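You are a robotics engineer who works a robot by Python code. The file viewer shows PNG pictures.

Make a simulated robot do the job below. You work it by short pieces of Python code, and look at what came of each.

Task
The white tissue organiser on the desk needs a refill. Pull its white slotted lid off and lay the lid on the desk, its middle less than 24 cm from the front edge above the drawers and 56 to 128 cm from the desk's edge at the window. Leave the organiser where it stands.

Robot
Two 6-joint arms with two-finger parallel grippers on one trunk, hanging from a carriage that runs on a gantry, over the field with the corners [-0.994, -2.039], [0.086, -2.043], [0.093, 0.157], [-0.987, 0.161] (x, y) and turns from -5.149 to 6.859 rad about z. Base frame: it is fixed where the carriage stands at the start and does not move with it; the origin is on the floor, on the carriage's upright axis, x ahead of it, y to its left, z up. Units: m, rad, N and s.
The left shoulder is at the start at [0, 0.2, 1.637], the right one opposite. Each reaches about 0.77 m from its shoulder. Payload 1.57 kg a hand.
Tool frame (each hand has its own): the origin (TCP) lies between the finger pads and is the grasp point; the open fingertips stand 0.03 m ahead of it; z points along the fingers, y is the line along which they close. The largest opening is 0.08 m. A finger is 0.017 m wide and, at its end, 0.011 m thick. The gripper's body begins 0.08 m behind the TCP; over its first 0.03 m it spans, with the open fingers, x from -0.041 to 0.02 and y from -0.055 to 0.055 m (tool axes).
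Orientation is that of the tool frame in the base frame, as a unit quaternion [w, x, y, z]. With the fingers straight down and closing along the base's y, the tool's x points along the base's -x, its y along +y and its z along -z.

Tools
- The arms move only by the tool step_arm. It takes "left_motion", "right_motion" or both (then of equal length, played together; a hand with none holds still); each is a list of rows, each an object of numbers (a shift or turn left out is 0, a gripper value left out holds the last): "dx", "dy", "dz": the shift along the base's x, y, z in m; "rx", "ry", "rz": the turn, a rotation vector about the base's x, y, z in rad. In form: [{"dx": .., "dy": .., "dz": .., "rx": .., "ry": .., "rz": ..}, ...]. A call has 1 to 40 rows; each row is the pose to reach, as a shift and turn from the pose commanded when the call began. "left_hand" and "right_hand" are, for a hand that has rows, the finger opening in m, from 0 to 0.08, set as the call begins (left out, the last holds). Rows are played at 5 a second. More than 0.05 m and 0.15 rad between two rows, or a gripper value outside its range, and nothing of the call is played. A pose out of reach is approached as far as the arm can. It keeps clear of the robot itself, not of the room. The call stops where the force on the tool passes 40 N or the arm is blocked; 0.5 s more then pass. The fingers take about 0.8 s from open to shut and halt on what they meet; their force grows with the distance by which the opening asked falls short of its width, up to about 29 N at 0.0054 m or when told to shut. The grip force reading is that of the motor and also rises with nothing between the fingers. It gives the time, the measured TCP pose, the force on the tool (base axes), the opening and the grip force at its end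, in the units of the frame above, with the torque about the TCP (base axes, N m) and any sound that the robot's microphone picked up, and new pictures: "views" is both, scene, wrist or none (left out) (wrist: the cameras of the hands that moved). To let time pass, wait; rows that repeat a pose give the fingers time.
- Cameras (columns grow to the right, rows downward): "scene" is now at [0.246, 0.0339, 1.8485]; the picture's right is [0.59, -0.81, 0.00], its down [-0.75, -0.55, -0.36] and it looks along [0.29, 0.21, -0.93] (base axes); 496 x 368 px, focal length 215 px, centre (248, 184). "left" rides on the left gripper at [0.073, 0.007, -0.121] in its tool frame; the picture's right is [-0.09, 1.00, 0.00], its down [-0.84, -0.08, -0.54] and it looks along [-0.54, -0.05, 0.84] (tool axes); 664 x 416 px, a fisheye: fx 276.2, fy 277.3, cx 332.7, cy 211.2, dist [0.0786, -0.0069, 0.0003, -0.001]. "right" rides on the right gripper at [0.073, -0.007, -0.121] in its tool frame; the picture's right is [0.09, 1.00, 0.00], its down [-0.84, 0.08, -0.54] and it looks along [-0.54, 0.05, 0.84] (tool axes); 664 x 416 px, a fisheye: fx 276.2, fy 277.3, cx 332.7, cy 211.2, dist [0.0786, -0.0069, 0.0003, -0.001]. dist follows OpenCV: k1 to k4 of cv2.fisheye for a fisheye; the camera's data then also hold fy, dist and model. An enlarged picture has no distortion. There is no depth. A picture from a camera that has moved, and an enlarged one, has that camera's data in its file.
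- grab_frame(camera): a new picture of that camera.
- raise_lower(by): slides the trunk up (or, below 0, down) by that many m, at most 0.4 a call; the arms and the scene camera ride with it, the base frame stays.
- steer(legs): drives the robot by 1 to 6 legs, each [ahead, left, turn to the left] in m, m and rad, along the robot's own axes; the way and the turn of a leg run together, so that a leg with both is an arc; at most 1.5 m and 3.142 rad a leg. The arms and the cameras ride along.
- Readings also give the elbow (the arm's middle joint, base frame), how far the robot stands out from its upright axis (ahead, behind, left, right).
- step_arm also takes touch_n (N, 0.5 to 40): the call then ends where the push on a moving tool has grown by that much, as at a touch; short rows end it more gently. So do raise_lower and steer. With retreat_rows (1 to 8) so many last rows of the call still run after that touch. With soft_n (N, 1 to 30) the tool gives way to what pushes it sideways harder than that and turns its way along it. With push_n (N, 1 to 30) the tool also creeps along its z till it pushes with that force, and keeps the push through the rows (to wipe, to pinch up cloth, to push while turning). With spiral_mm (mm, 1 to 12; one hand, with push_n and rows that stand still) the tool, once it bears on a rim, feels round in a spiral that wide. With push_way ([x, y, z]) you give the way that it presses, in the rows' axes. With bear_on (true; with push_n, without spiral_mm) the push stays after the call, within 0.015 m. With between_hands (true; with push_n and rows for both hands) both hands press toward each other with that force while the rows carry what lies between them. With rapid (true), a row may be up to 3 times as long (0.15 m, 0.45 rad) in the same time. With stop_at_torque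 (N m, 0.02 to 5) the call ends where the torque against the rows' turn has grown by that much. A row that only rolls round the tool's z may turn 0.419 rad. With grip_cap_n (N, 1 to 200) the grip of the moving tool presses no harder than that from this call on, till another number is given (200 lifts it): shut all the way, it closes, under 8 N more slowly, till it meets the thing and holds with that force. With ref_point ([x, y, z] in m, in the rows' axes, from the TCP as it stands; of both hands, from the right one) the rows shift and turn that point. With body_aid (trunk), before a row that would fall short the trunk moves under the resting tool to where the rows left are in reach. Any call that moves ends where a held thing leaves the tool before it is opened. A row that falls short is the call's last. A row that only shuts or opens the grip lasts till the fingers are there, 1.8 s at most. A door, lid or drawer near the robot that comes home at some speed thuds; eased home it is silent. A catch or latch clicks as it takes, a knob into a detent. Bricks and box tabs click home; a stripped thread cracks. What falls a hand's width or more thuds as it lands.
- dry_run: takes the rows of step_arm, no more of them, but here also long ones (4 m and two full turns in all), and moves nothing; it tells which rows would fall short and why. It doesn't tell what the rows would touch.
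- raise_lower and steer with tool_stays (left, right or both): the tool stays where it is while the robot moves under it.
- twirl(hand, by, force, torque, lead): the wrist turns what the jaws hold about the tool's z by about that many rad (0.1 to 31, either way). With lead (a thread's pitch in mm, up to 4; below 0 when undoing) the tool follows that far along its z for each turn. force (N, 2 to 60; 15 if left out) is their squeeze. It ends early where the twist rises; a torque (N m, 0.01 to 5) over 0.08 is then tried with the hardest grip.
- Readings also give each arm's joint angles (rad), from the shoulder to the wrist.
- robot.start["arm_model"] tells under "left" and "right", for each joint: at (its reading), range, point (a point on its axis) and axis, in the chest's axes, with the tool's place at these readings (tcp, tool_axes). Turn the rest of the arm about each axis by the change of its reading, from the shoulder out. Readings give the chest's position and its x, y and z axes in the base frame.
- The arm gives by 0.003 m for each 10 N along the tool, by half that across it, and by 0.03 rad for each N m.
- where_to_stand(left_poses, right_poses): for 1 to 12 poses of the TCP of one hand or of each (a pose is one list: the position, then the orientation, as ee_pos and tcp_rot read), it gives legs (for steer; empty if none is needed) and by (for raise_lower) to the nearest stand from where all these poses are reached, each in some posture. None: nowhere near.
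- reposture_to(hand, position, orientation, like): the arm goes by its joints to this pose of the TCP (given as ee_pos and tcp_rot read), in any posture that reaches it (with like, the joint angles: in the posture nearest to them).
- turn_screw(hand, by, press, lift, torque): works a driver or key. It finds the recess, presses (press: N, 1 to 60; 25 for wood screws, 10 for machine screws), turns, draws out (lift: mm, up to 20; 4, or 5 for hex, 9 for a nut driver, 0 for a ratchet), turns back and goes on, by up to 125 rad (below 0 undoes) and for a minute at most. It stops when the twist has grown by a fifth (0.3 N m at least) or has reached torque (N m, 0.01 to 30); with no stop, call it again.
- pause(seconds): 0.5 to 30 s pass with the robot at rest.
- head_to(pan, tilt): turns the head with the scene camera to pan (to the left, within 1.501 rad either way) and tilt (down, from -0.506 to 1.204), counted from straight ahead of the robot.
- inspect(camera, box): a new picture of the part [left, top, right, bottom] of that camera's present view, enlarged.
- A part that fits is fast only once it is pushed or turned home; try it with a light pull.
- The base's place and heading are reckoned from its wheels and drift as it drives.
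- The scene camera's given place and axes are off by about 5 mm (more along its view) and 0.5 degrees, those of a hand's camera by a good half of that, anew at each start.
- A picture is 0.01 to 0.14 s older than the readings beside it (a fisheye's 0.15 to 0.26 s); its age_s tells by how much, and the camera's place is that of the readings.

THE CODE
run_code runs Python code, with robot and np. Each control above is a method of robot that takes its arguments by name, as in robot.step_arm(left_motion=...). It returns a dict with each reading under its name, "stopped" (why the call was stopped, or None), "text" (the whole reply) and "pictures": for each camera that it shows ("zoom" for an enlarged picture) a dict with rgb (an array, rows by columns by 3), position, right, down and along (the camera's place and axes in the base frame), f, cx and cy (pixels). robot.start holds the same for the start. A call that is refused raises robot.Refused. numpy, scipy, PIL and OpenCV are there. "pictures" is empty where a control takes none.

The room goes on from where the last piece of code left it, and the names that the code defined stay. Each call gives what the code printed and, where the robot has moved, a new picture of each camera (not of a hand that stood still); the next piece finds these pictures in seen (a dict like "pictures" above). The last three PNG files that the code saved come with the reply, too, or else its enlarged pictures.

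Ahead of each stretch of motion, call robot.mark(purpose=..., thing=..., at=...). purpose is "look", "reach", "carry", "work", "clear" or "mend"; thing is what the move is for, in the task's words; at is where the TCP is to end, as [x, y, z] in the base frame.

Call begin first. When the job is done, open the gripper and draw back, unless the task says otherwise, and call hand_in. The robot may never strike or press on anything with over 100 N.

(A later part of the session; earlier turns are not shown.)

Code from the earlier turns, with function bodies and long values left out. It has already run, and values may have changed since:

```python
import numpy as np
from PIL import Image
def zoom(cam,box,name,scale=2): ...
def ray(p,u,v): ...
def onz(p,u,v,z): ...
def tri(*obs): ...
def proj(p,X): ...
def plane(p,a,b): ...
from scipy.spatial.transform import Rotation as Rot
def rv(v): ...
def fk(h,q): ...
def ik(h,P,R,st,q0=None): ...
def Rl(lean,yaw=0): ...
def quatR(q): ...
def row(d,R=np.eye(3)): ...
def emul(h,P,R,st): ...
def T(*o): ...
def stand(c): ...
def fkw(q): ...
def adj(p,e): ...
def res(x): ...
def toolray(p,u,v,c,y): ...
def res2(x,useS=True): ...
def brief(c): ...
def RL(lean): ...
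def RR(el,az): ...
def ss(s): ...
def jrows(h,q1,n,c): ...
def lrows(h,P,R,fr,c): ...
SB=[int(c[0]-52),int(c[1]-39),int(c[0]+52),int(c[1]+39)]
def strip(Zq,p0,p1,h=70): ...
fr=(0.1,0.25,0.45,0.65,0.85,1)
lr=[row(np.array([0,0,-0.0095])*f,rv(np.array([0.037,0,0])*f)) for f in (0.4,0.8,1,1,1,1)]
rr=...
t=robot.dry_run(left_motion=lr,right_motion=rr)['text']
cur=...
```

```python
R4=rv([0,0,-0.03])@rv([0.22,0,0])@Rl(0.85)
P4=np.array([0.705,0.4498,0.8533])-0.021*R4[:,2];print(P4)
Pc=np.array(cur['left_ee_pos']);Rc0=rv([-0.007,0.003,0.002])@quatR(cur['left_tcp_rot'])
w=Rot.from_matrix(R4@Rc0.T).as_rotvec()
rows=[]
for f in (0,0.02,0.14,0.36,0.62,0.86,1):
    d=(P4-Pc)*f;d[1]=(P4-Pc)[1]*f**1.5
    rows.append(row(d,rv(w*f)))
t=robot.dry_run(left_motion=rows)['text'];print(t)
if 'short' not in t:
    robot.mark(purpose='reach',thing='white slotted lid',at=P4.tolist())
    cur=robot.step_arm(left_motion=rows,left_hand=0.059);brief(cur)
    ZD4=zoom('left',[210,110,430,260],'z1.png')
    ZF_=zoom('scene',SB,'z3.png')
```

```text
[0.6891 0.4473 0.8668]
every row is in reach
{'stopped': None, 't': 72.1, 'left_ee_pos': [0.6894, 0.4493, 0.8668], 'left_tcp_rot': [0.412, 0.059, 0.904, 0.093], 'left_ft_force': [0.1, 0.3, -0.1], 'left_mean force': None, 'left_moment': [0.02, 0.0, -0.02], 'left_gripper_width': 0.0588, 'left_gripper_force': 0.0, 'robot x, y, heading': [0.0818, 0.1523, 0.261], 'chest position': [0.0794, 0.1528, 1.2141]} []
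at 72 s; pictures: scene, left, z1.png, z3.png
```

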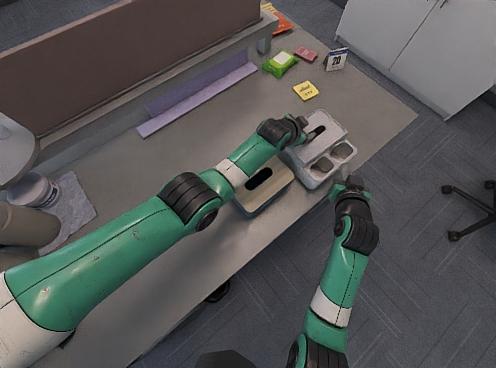

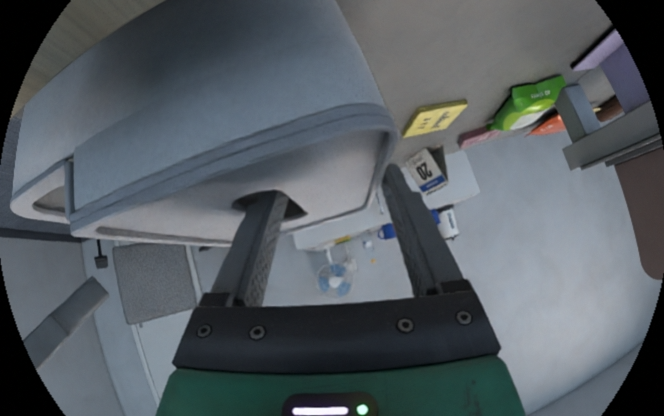

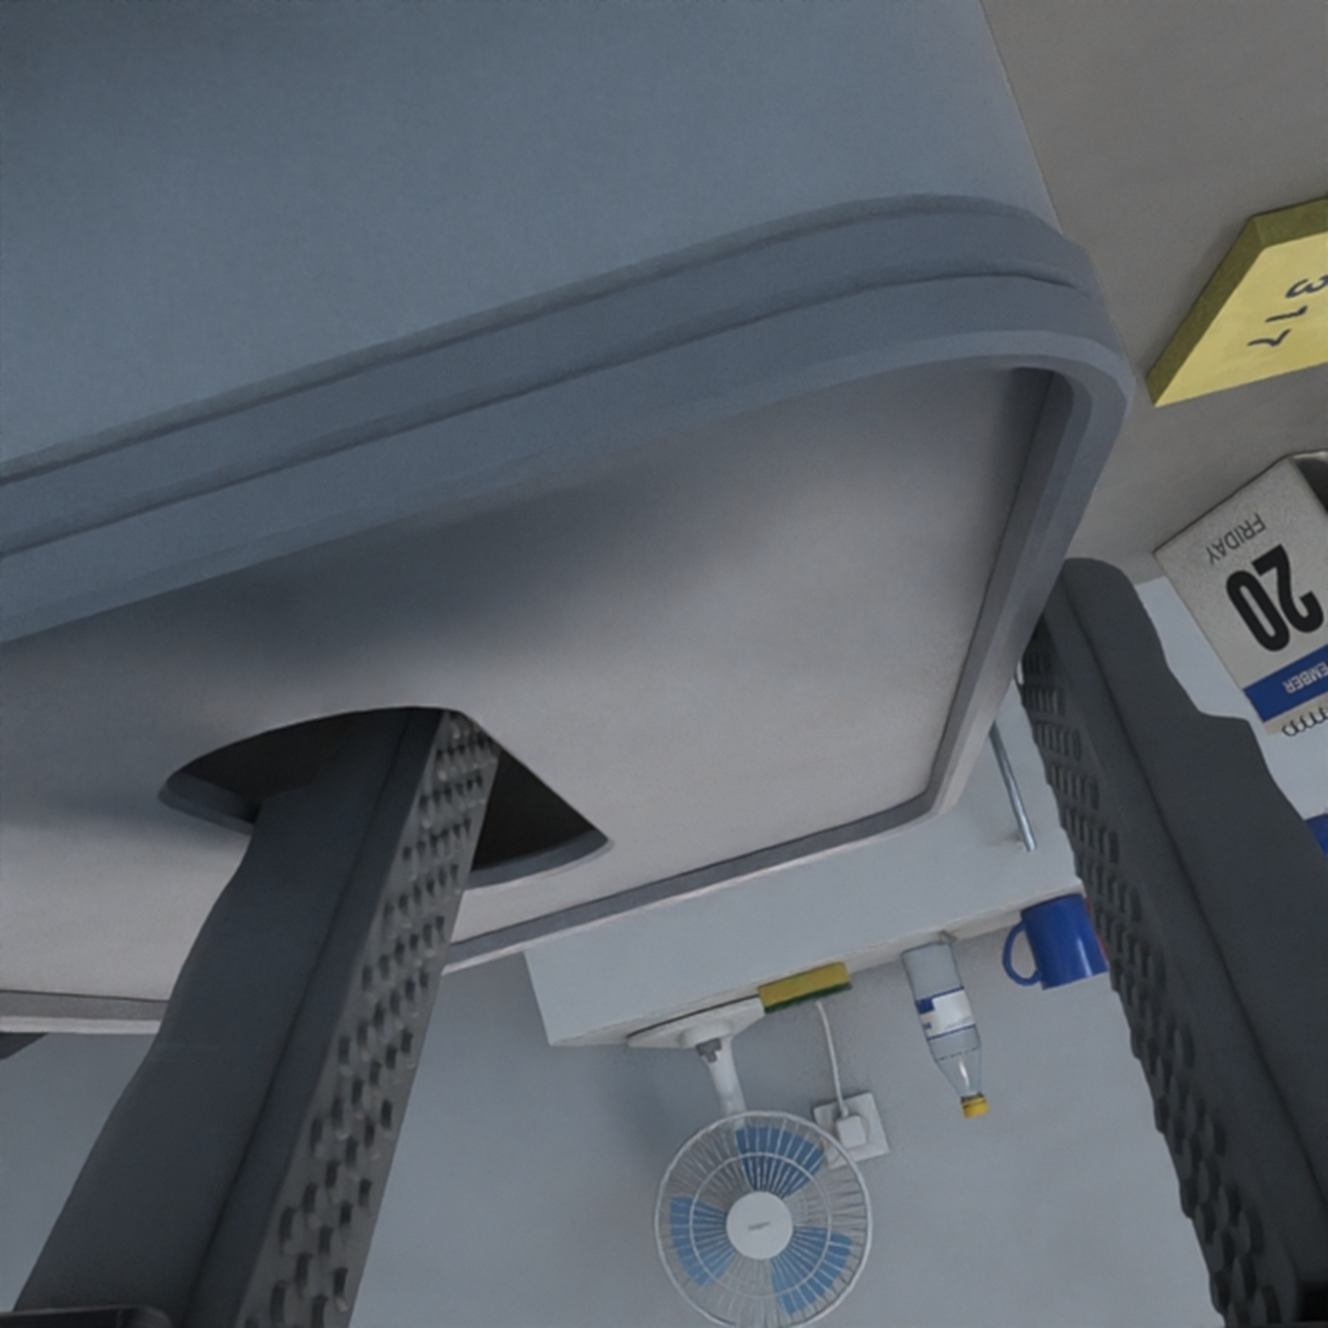

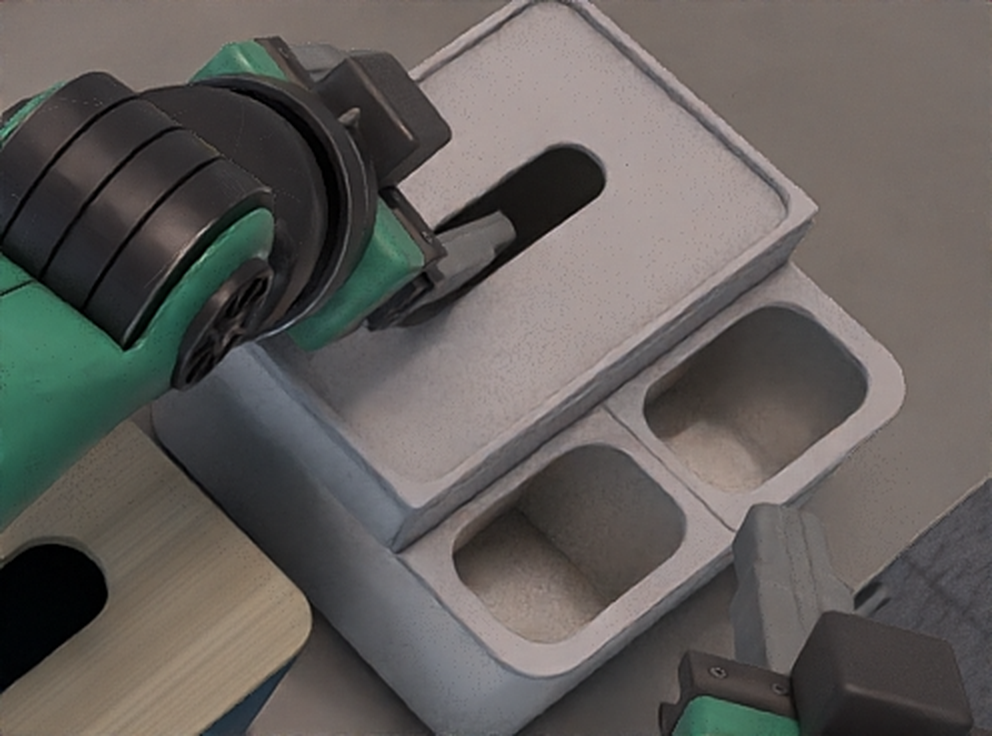

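```python
robot.mark(purpose='reach',thing='white slotted lid',at=cur['left_ee_pos'])
cur=robot.step_arm(left_motion=[row([0,0,0])],left_hand=0.0,grip_cap_n=17);brief(cur)
G3=cur
if 0.044<cur['left_gripper_width']<0.052 and 'heard' not in cur['text']:
    robot.mark(purpose='work',thing='white slotted lid',at=[0.689,0.449,0.882])
    cur=robot.step_arm(left_motion=[row([0,0,z]) for z in (0.003,0.007,0.011,0.015)]);brief(cur)
ZD4=zoom('left',[0,40,430,280],'z1.png')
ZE=zoom('right',[260,20,580,240],'z2.png')
ZF_=zoom('scene',SB,'z3.png')
```

```text
{'stopped': None, 't': 73.0, 'left_ee_pos': [0.6894, 0.4495, 0.8669], 'left_tcp_rot': [0.412, 0.059, 0.905, 0.094], 'left_ft_force': [-0.3, 1.4, 0.4], 'left_mean force': [-0.07, 0.24, 0.38], 'left_moment': [0.01, -0.03, 0.01], 'left_gripper_width': 0.0484, 'left_gripper_force': 16.9, 'robot x, y, heading': [0.0818, 0.1523, 0.261], 'chest position': [0.0793, 0.1528, 1.2141]} []
{'stopped': None, 't': 75.1, 'left_ee_pos': [0.6921, 0.4487, 0.8818], 'left_tcp_rot': [0.411, 0.061, 0.905, 0.091], 'left_ft_force': [-0.2, 0.1, -2.2], 'left_mean force': None, 'left_moment': [0.15, 0.04, 0.01], 'left_gripper_width': 0.0484, 'left_gripper_force': 16.7, 'robot x, y, heading': [0.0818, 0.1523, 0.261], 'chest position': [0.0791, 0.1527, 1.2141]} []
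at 75 s; pictures: scene, left, z1.png, z2.png, z3.png
```

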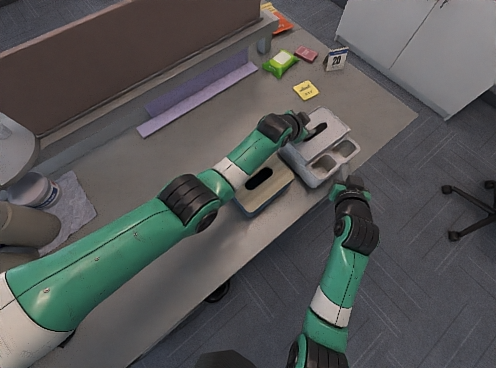

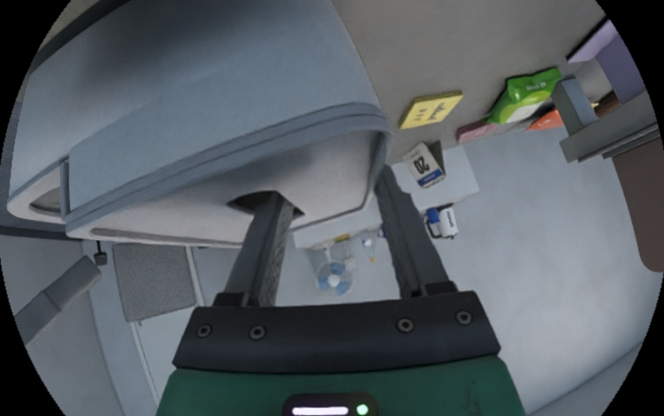

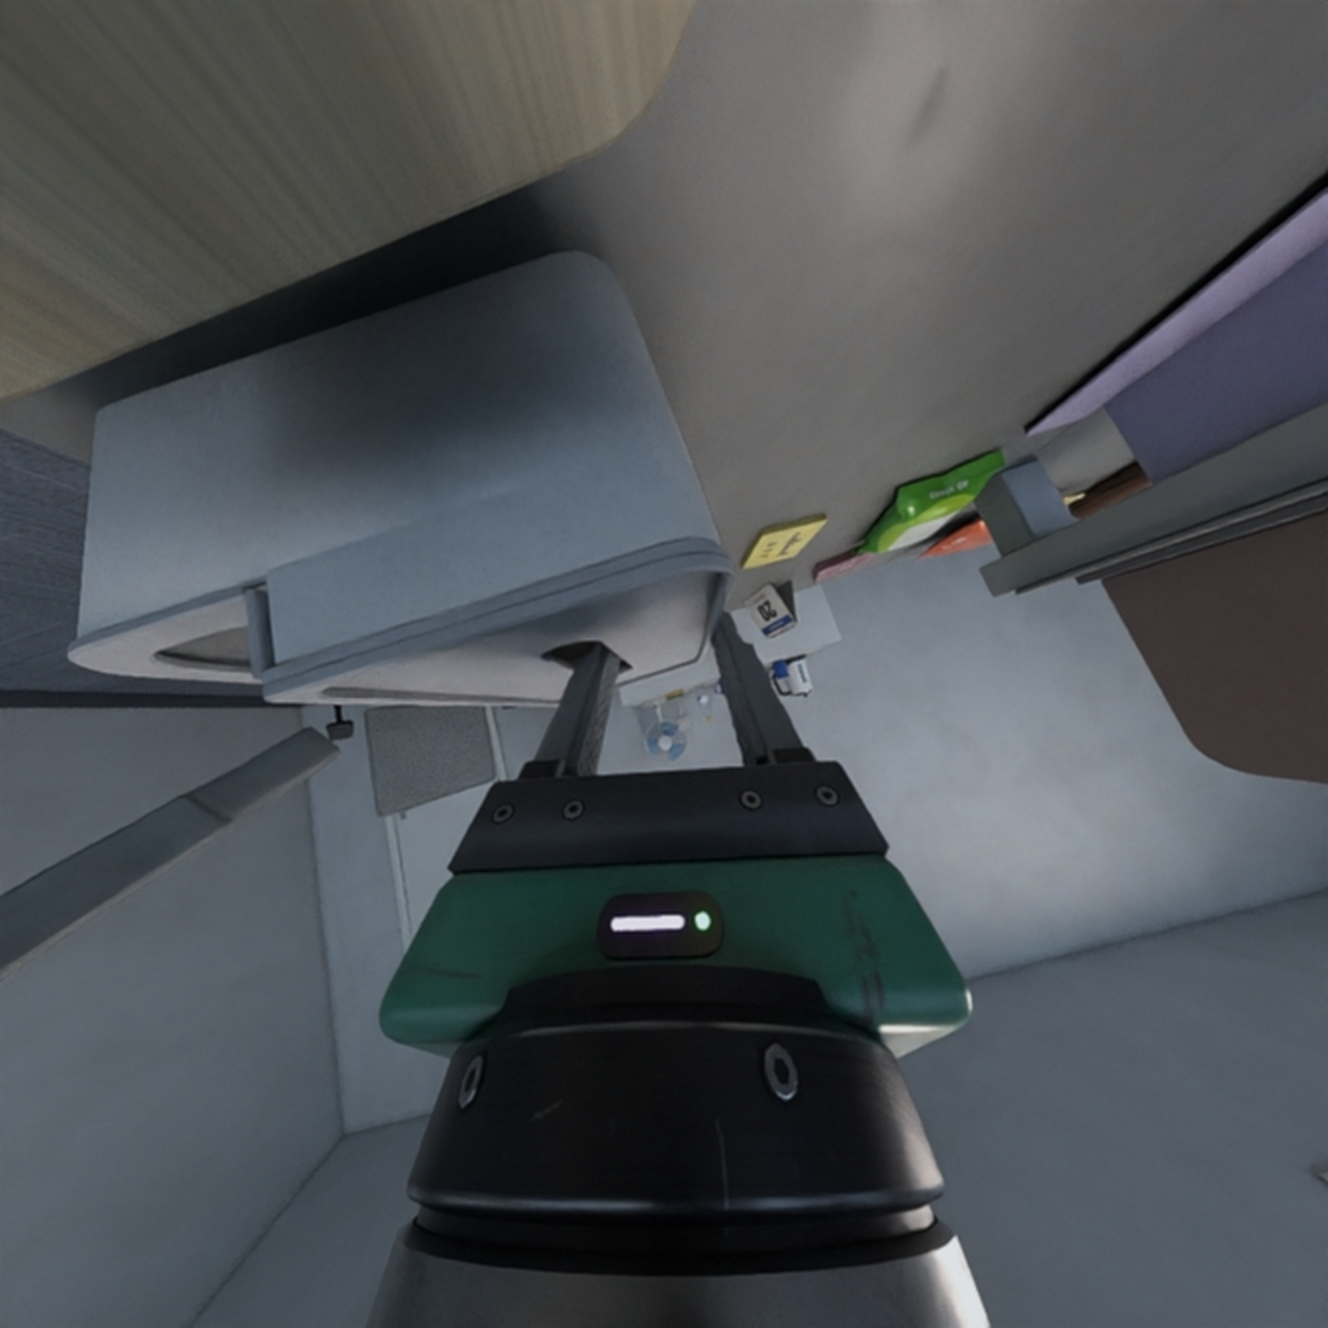

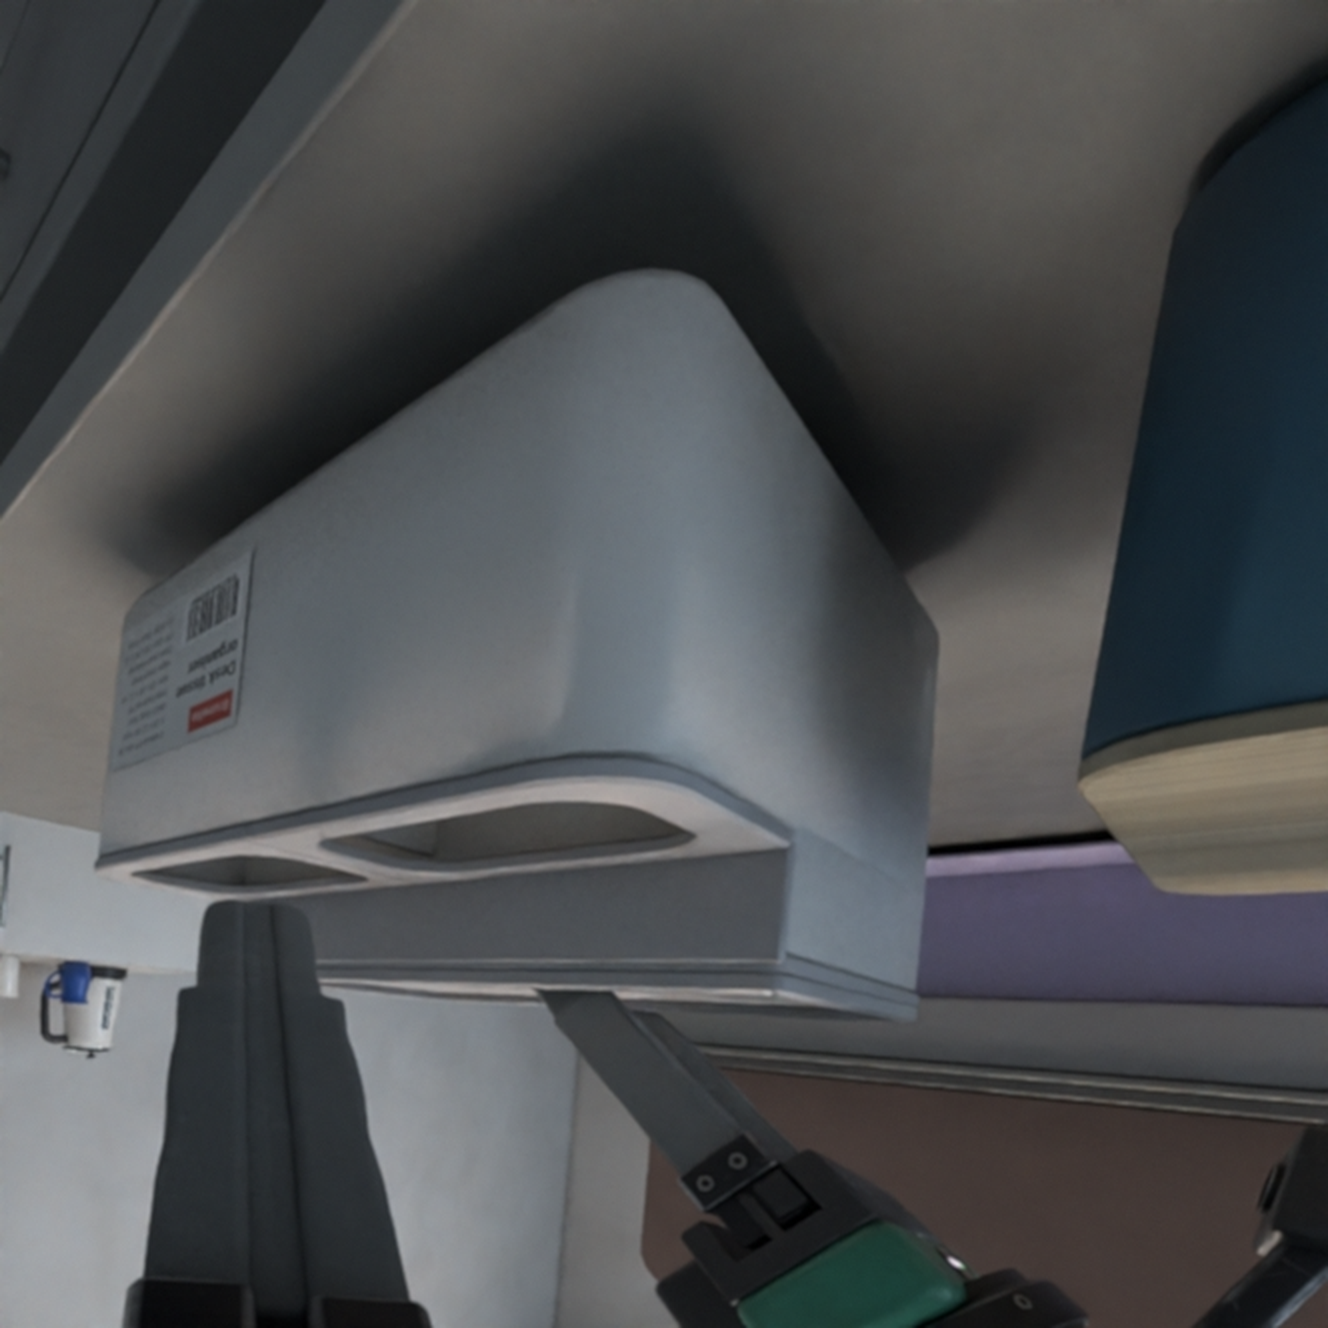

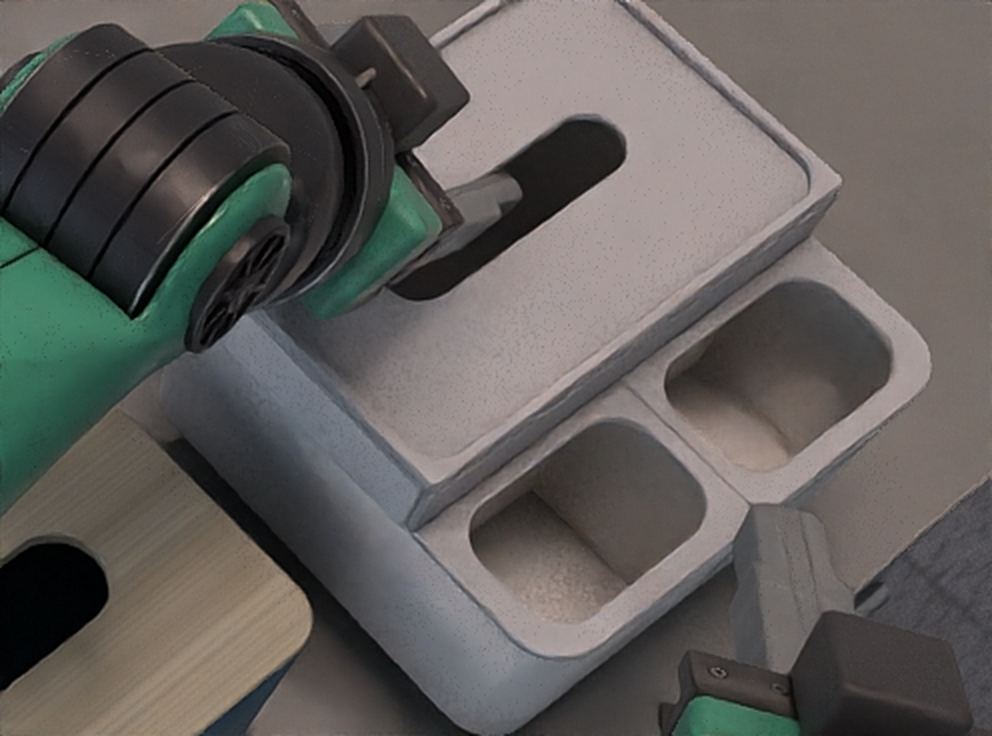

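```python
zd=0.832+0.015
for n,(u,v) in dict(seam_front=(749,503),seam_back=(624,379),hole_front_a=(594,609),hole_front_b=(700,519),hole_near=(500,582),hole_far=(672,452),outer_front=(620,628),outer_near=(470,597)).items(): print('scene',n,onz(ZF_,u/2,v/2,zd))
for n,(u,v) in dict(hole_front_a=(335,838),hole_front_b=(520,806),hole_near=(655,814),outer_a=(200,848),outer_b=(520,785),near_a=(780,846)).items(): print('right',n,onz(ZE,u/2,v/2,zd))
print(T((ZE,786,848),(ZF_,411,533)))
Rc_=quatR(cur['right_tcp_rot']);tp=np.array(cur['right_ee_pos'])+Rc_@[-0.008,0,0.03];print(tp,onz(ZF_,783/2,510/2,tp[2]))
st=stand(cur)
for lean in (0.9,0.97,1.05):
  for ph in (0.15,0.25,0.45):
    R_=rv([0,0,-0.035])@rv([ph,0,0])@Rl(lean);q,e=ik('right',[0.66,0.295,0.836],R_,st,[-0.1,0.6,0,0.8,1.0,-0.7,-1.0]);print(lean,ph,q.round(2),round(e,4))
```

```text
scene seam_front [0.7079 0.2982 0.847 ]
scene seam_back [0.71   0.3544 0.847 ]
scene hole_front_a [0.6427 0.3035 0.847 ]
scene hole_front_b [0.6916 0.3041 0.847 ]
scene hole_near [0.6266 0.3284 0.847 ]
scene hole_far [0.7023 0.3262 0.847 ]
scene outer_front [0.6443 0.294  0.847 ]
scene outer_near [0.6156 0.3307 0.847 ]
right hole_front_a [0.6849 0.3075 0.847 ]
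right hole_front_b [0.6367 0.3092 0.847 ]
right hole_near [0.6208 0.3275 0.847 ]
right outer_a [0.7238 0.2953 0.847 ]
right outer_b [0.6294 0.2985 0.847 ]
right near_a [0.613  0.3631 0.847 ]
(array([0.6125, 0.358 , 0.8497]), [0.0026, 0.0026])
[0.6853 0.283  0.8794] [0.6917 0.2873 0.8794]
0.9 0.15 [-0.48  0.83  0.    0.62 -0.73 -0.8   1.19] 0.0
0.9 0.25 [-0.46  0.77  0.    0.74 -0.65 -0.78  1.17] 0.0
0.9 0.45 [-0.42  1.05  0.    0.03  1.97  0.37 -1.22] 0.023
0.97 0.15 [-0.49  0.82  0.    0.59 -0.86 -0.77  1.31] 0.0
0.97 0.25 [-0.47  0.75  0.    0.72 -0.78 -0.74  1.3 ] 0.0
0.97 0.45 [-0.44  1.02  0.    0.03  1.73  0.41 -0.98] 0.0202
1.05 0.15 [-0.51  0.82  0.    0.52 -1.05 -0.73  1.49] 0.0
1.05 0.25 [-0.5   1.02  0.    0.03  1.72  0.58 -1.11] 0.0069
1.05 0.45 [-0.46  0.67  0.    0.79  2.25  0.6  -1.59] 0.0
at 75 s; pictures: none, as the robot has not moved
```

```python
R5=rv([0,0,-0.035])@rv([0.2,0,0])@Rl(0.95)
P5=np.array([0.657,0.297,0.836]);P5p=P5+[0,-0.006,0.036]
qa,e=ik('right',P5p,R5,st,[-0.48,0.8,0,0.7,-0.8,-0.77,1.3]);print(qa,e)
n=9
rr=jrows('right',qa,n,cur)
print([np.round(np.array(cur['right_ee_pos'])+[r_['dx'],r_['dy'],r_['dz']],3).tolist() for r_ in rr])
rr=lrows('right',P5p,R5,[ss(i/n) for i in range(1,n+1)],cur)
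lr=[row([-0.002*ss(i/4),0,-0.010*ss(i/4)]) for i in range(1,n+1)]
t=robot.dry_run(left_motion=lr,right_motion=rr)['text'];print(t)
if 'short' not in t:
    robot.mark(purpose='mend',thing='white tissue organiser',at=P5.tolist())
    cur=robot.step_arm(left_motion=lr,right_motion=rr,right_hand=0.03,left_hand=0.04,grip_cap_n=200);print(cur['text'])
    ZE=zoom('right',[240,60,480,260],'z2.png')
    ZF_=zoom('scene',SB,'z3.png')
```

```text
[-0.477   0.7243  0.      0.9492 -0.6524 -0.9259  1.0699] 2.9673133310211414e-08
[[0.661, 0.267, 0.886], [0.661, 0.269, 0.88], [0.661, 0.272, 0.873], [0.661, 0.275, 0.867], [0.66, 0.277, 0.864], [0.66, 0.28, 0.864], [0.659, 0.283, 0.866], [0.658, 0.285, 0.869], [0.658, 0.286, 0.87]]
every row is in reach
t: 77.4
left_ee_pos: [0.6899, 0.4483, 0.8717]
left_tcp_rot: [0.41, 0.059, 0.906, 0.092]
left_ft_force: [0.2, -0.6, -3.3]
left_moment: [0.17, 0.03, 0.04]
left_gripper_width: 0.0479
left_gripper_force: 28.1
left_joint angles: [-0.099, 0.941, 0.0, 0.583, 0.003, -0.656, -0.29]
left_elbow: [0.2904, 0.3911, 1.0638]
right_ee_pos: [0.6557, 0.2916, 0.871]
right_tcp_rot: [0.455, 0.06, 0.885, 0.08]
right_ft_force: [0.3, -0.4, 0.7]
right_moment: [0.0, 0.02, -0.04]
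right_gripper_width: 0.0298
right_gripper_force: 0.1
right_joint angles: [-0.485, 0.733, 0.0, 0.935, -0.656, -0.925, 1.075]
right_elbow: [0.2981, 0.1135, 1.0076]
left joints allow a turn about the tool's z of: [2.618, -3.316]
right joints allow a turn about the tool's z of: [1.92, -4.014]
trunk travel left (down, up): [-0.213, 0.423]
robot x, y, heading: [0.0818, 0.1523, 0.261]
stands out: [0.703, 0.094, 0.269, 0.285]
chest position: [0.0791, 0.1527, 1.2141]
chest axes: [[0.9672, 0.2539, -0.0002], [-0.2539, 0.9672, 0.0], [0.0002, 0.0001, 1.0]]
head pan, tilt: [0.635, 1.201]
at 77 s; pictures: scene, right, left, z2.png, z3.png
```

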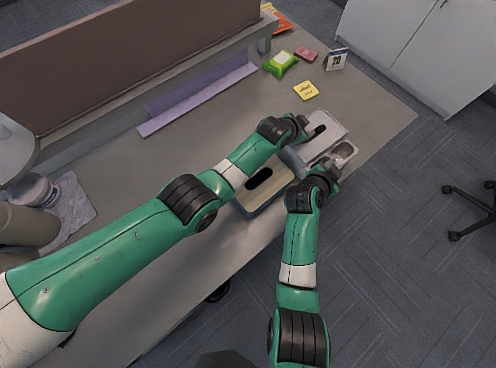

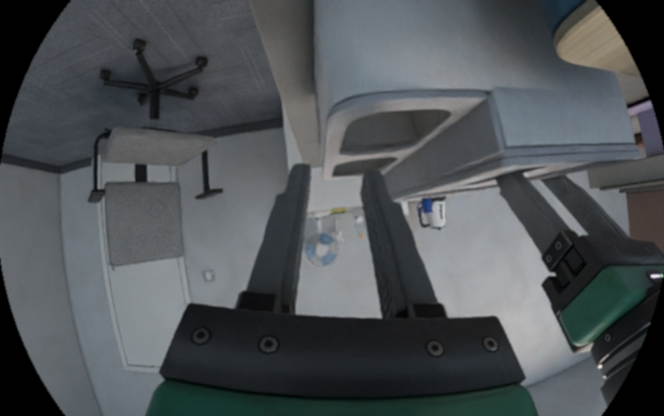

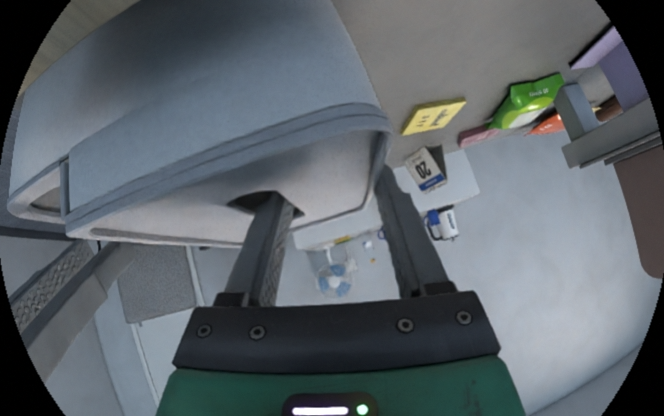

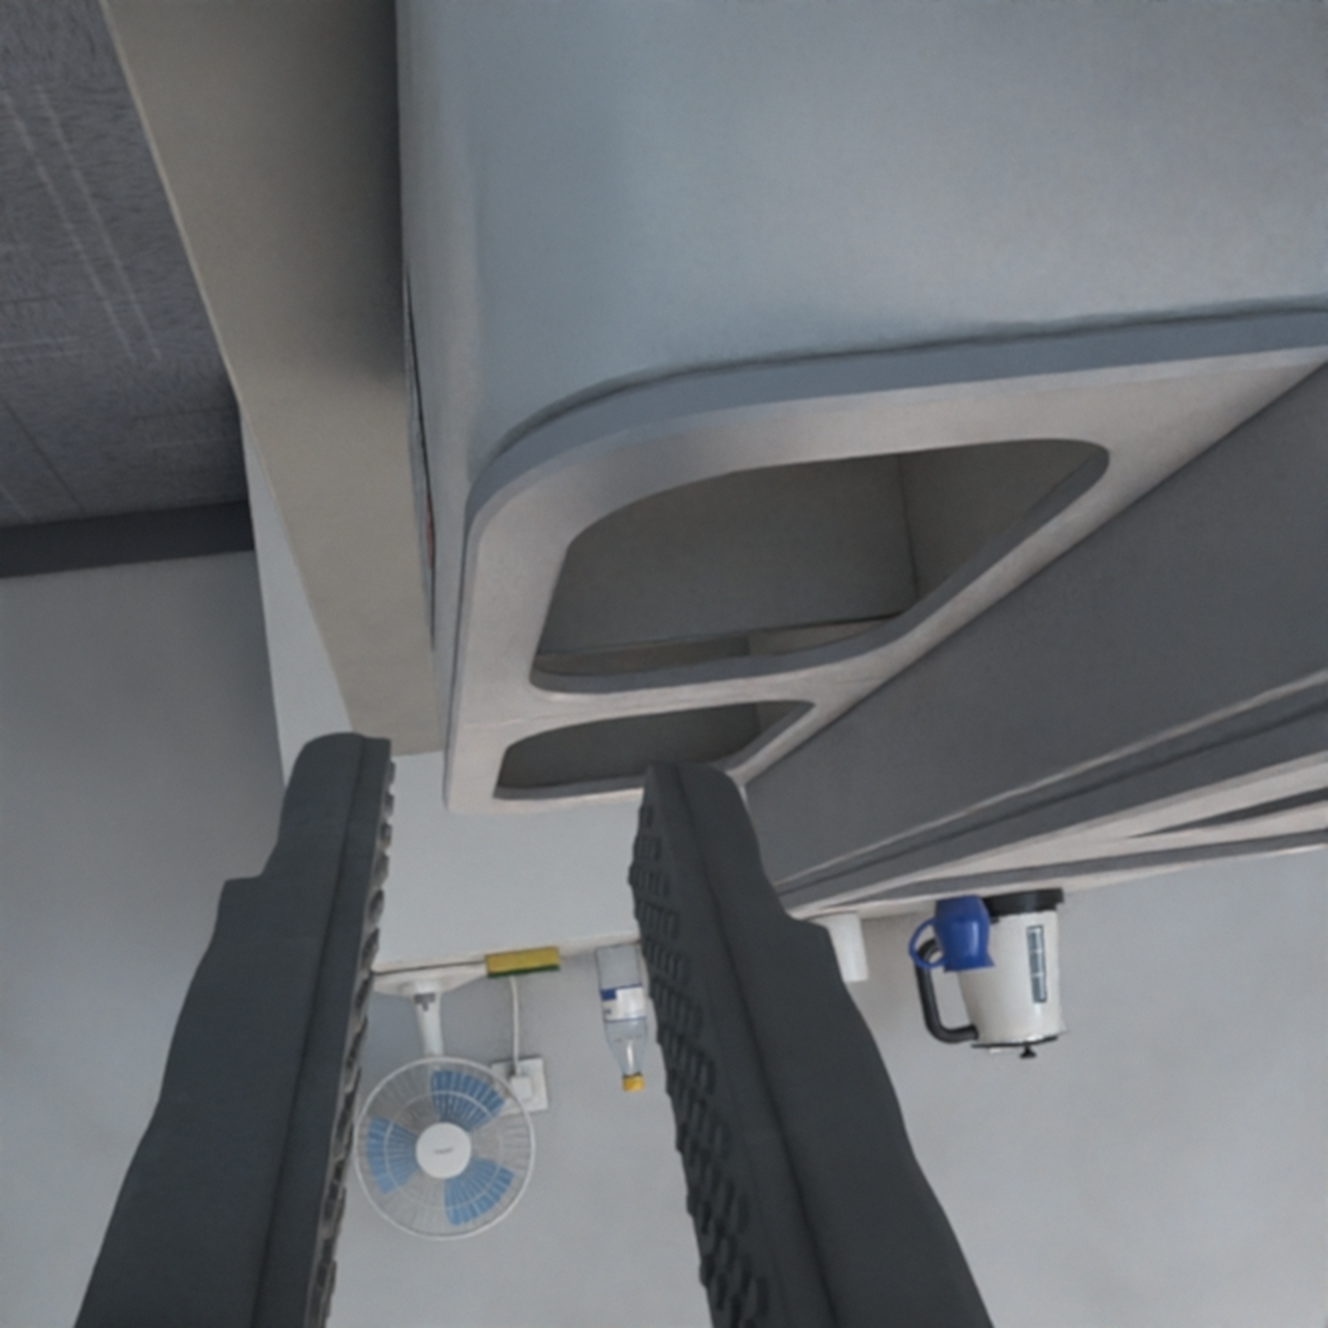

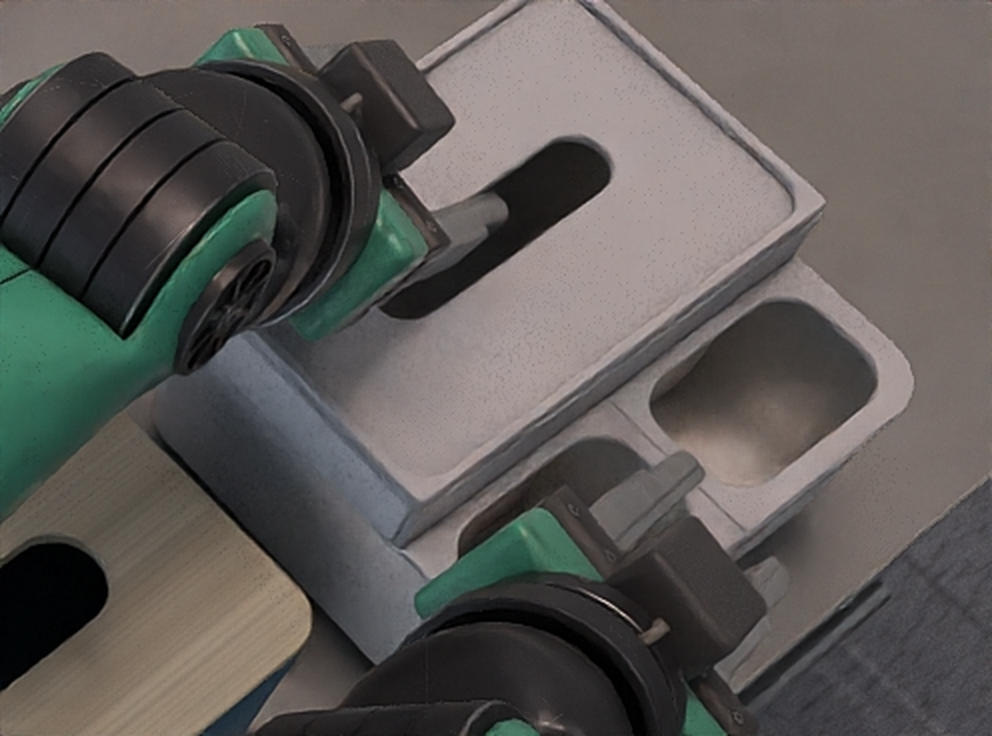

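```python
for zd in (0.837,0.840):
    print(zd,[(n,onz(ZE,u/2,v/2,zd)[:2].round(4).tolist()) for n,(u,v) in dict(out1=(466,560),out2=(452,727),out3=(446,800),in1=(565,555),in2=(530,675),hnear=(800,462),hfar=(700,684),near=(800,402)).items()])
Rc_=quatR(cur['right_tcp_rot']);Pc=np.array(cur['right_ee_pos'])
for b,uv in ((-1,(390,741)),(1,(650,765))):
    tp=Pc+Rc_@[0.008,b*0.0149,0.03];o_,d_=ray(ZE,uv[0]/2,uv[1]/2);print(tp,o_+d_*(tp[0]-o_[0])/d_[0])
print(Rc_)
```

```text
0.837 [('out1', [0.6406, 0.2918]), ('out2', [0.7118, 0.2895]), ('out3', [0.7762, 0.2874]), ('in1', [0.6424, 0.3015]), ('in2', [0.6867, 0.3001]), ('hnear', [0.6259, 0.3206]), ('hfar', [0.7029, 0.3255]), ('near', [0.6143, 0.3176])]
0.84 [('out1', [0.6321, 0.2915]), ('out2', [0.6984, 0.2893]), ('out3', [0.7584, 0.2873]), ('in1', [0.6337, 0.3005]), ('in2', [0.6749, 0.2992]), ('hnear', [0.6184, 0.3183]), ('hfar', [0.69, 0.3228]), ('near', [0.6075, 0.3155])]
[0.675  0.281  0.8445] [0.675  0.2813 0.846 ]
[0.676  0.3102 0.8504] [0.676  0.3125 0.8525]
[[-0.5789  0.0334  0.8147]
 [ 0.179   0.98    0.087 ]
 [-0.7956  0.1962 -0.5733]]
at 77 s; pictures: none, as the robot has not moved
```

```python
P5=np.array([0.659,0.293,0.836]);d=P5-Pc
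rr=[row(d*f) for f in (0.2,0.45,0.7,0.9,1)]
t=robot.dry_run(right_motion=rr)['text'];print(t)
def briefR(c): print({k:c.get(k) for k in ('stopped','t','right_ee_pos','right_tcp_rot','right_ft_force','right_moment','right_gripper_width','right_gripper_force','left_ee_pos','left_ft_force','left_moment','left_gripper_width')},[l for l in c['text'].split('\n') if 'heard' in l])
def zoom(cam,box,name,scale=2):
    r_=robot.inspect(camera=cam,box=box);z=r_['pictures']['zoom']
    if 'heard' in r_['text']: print('(inspect)',[l for l in r_['text'].split('\n') if 'heard' in l])
    im=Image.fromarray(z['rgb']); im.resize((im.width*scale,im.height*scale),Image.LANCZOS).save(name)
    return z
if 'short' not in t:
    robot.mark(purpose='reach',thing='white tissue organiser',at=P5.tolist())
    cur=robot.step_arm(right_motion=rr,touch_n=4);briefR(cur)
    if not cur['stopped']:
        cur=robot.step_arm(right_motion=[row([0,0,0])],right_hand=0.0,grip_cap_n=200);briefR(cur)
    ZE=zoom('right',[240,120,520,330],'z2.png')
    ZF_=zoom('scene',SB,'z3.png')
```

```text
every row is in reach
{'stopped': None, 't': 79.2, 'right_ee_pos': [0.6585, 0.2924, 0.8368], 'right_tcp_rot': [0.455, 0.06, 0.885, 0.08], 'right_ft_force': [0.3, 1.2, -0.6], 'right_moment': [0.0, -0.01, -0.04], 'right_gripper_width': 0.0298, 'right_gripper_force': 0.0, 'left_ee_pos': [0.69, 0.4483, 0.8718], 'left_ft_force': [0.3, -0.2, -1.5], 'left_moment': [0.17, 0.05, 0.01], 'left_gripper_width': 0.0479} []
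{'stopped': None, 't': 84.4, 'right_ee_pos': [0.6585, 0.2924, 0.8353], 'right_tcp_rot': [0.455, 0.058, 0.886, 0.069], 'right_ft_force': [2.5, 3.2, -1.1], 'right_moment': [-0.7, 0.14, -0.31], 'right_gripper_width': 0.0111, 'right_gripper_force': 28.6, 'left_ee_pos': [0.6895, 0.4472, 0.8713], 'left_ft_force': [-2.6, -1.4, -0.5], 'left_moment': [0.45, 0.03, 0.04], 'left_gripper_width': 0.0479} []
at 86 s; pictures: scene, right, z2.png, z3.png
```

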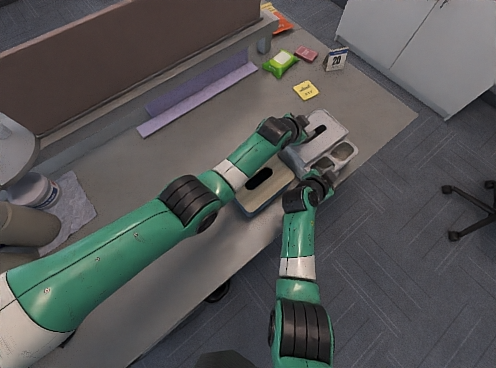

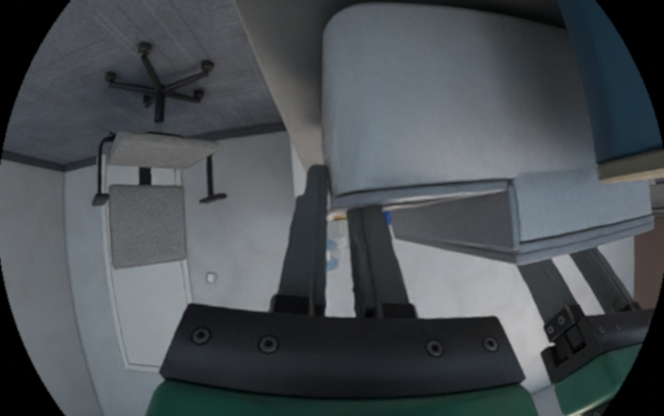

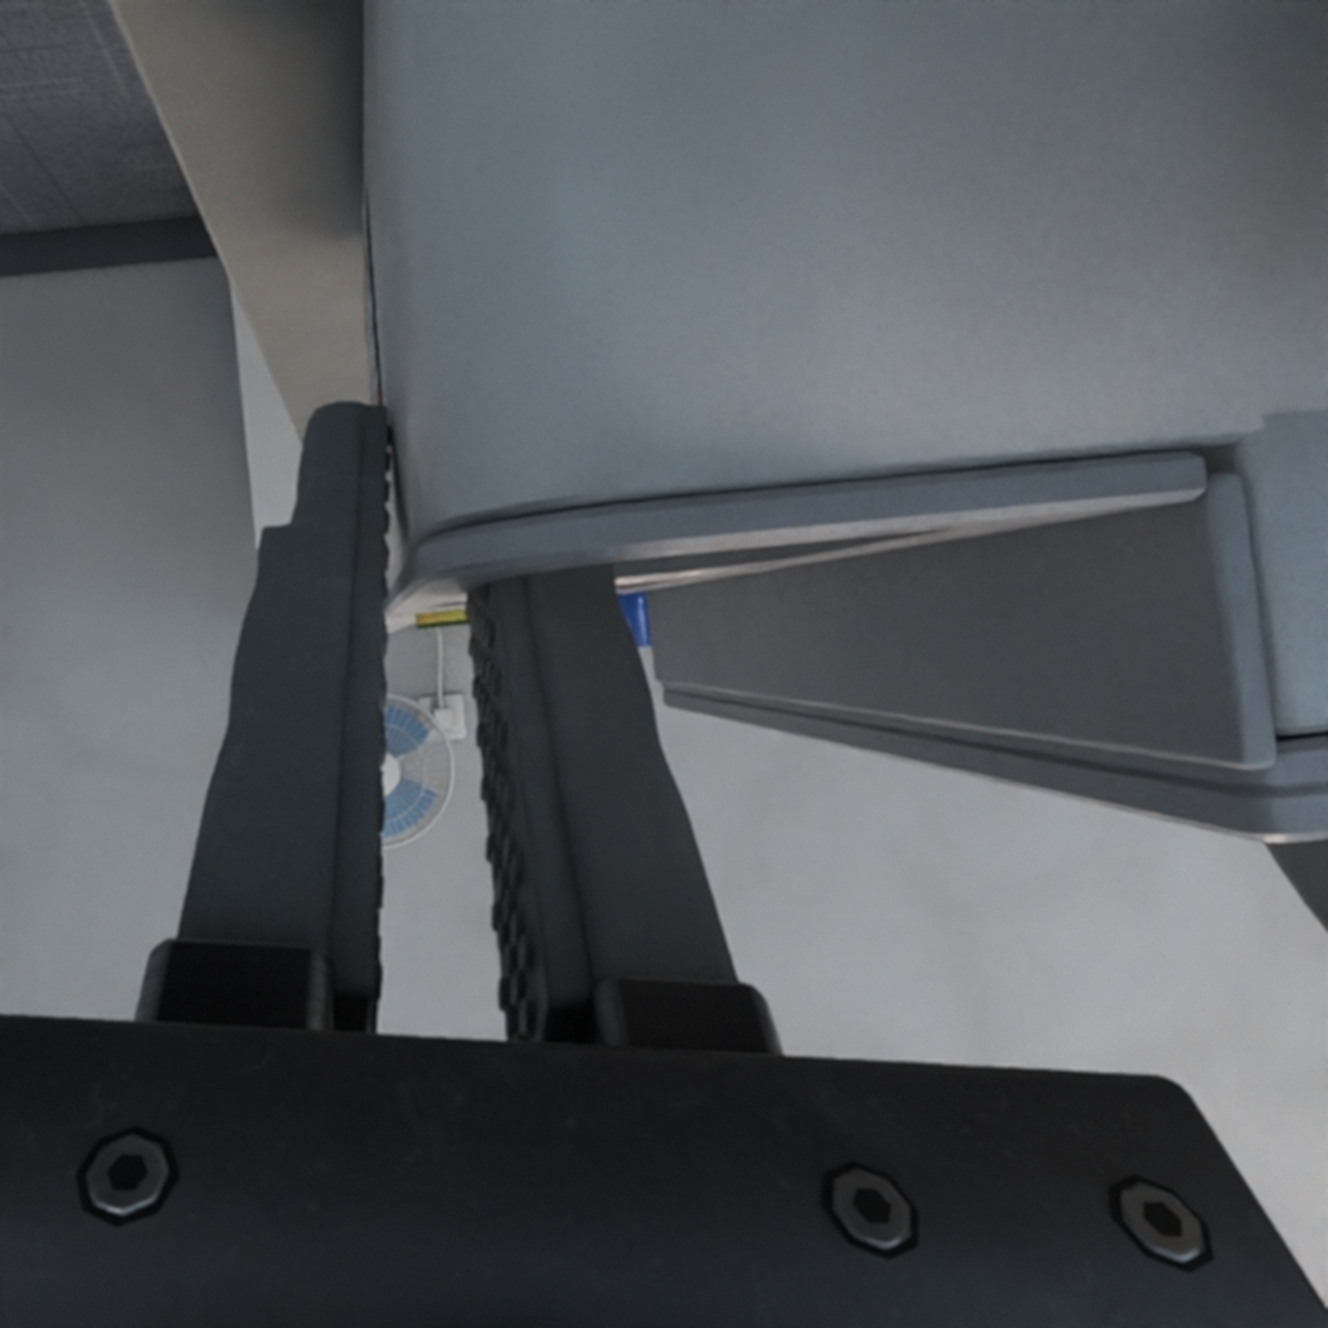

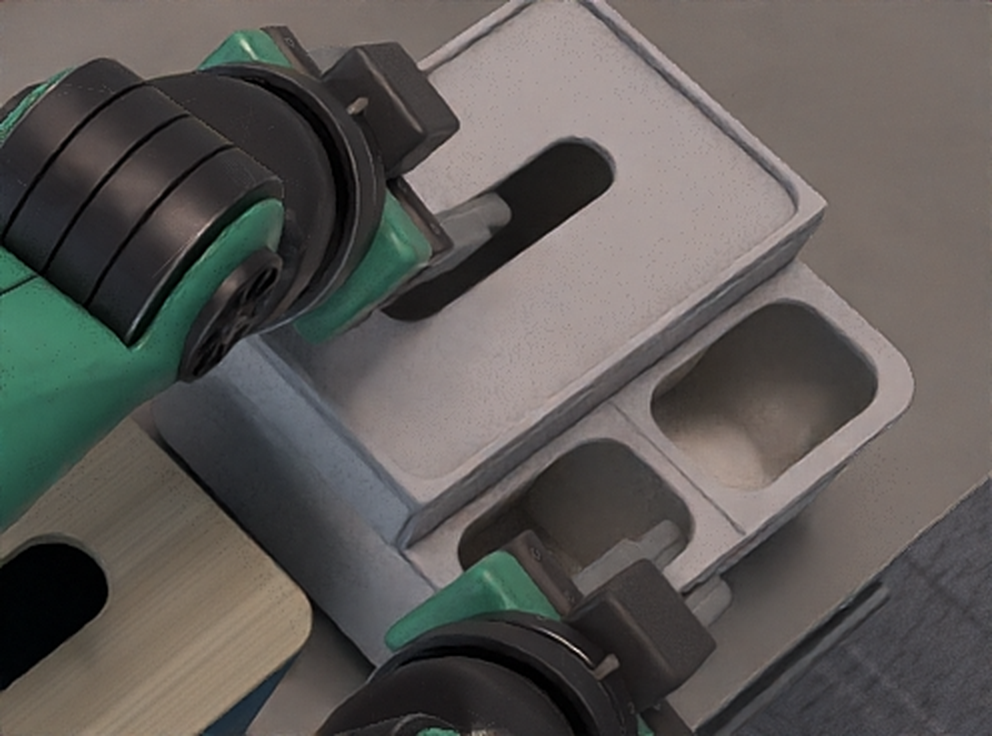

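```python
robot.mark(purpose='work',thing='white slotted lid',at=[0.6585,0.291,0.836])
rr=[row(np.array([0,-0.0008,0.001])*f,rv(np.array([0.12,-0.004,0])*f)) for f in (0.2,0.4,0.6,0.8,1)]
cur=robot.step_arm(right_motion=rr,ref_point=[0.005,0.006,0.001]);briefR(cur)
ZE=zoom('right',[240,120,664,330],'z2.png')
ZE2=zoom('right',[290,150,420,250],'z1.png')
ZF_=zoom('scene',SB,'z3.png')
```

```text
{'stopped': None, 't': 87.7, 'right_ee_pos': [0.659, 0.2918, 0.836], 'right_tcp_rot': [0.453, 0.089, 0.879, 0.118], 'right_ft_force': [4.3, 4.5, -3.6], 'right_moment': [-0.81, 0.27, -0.39], 'right_gripper_width': 0.0107, 'right_gripper_force': 29.4, 'left_ee_pos': [0.6892, 0.4471, 0.8717], 'left_ft_force': [-3.6, -5.0, -0.3], 'left_moment': [0.29, -0.03, -0.1], 'left_gripper_width': 0.0489} ['heard: pop']
at 90 s; pictures: scene, right, z2.png, z1.png, z3.png
```

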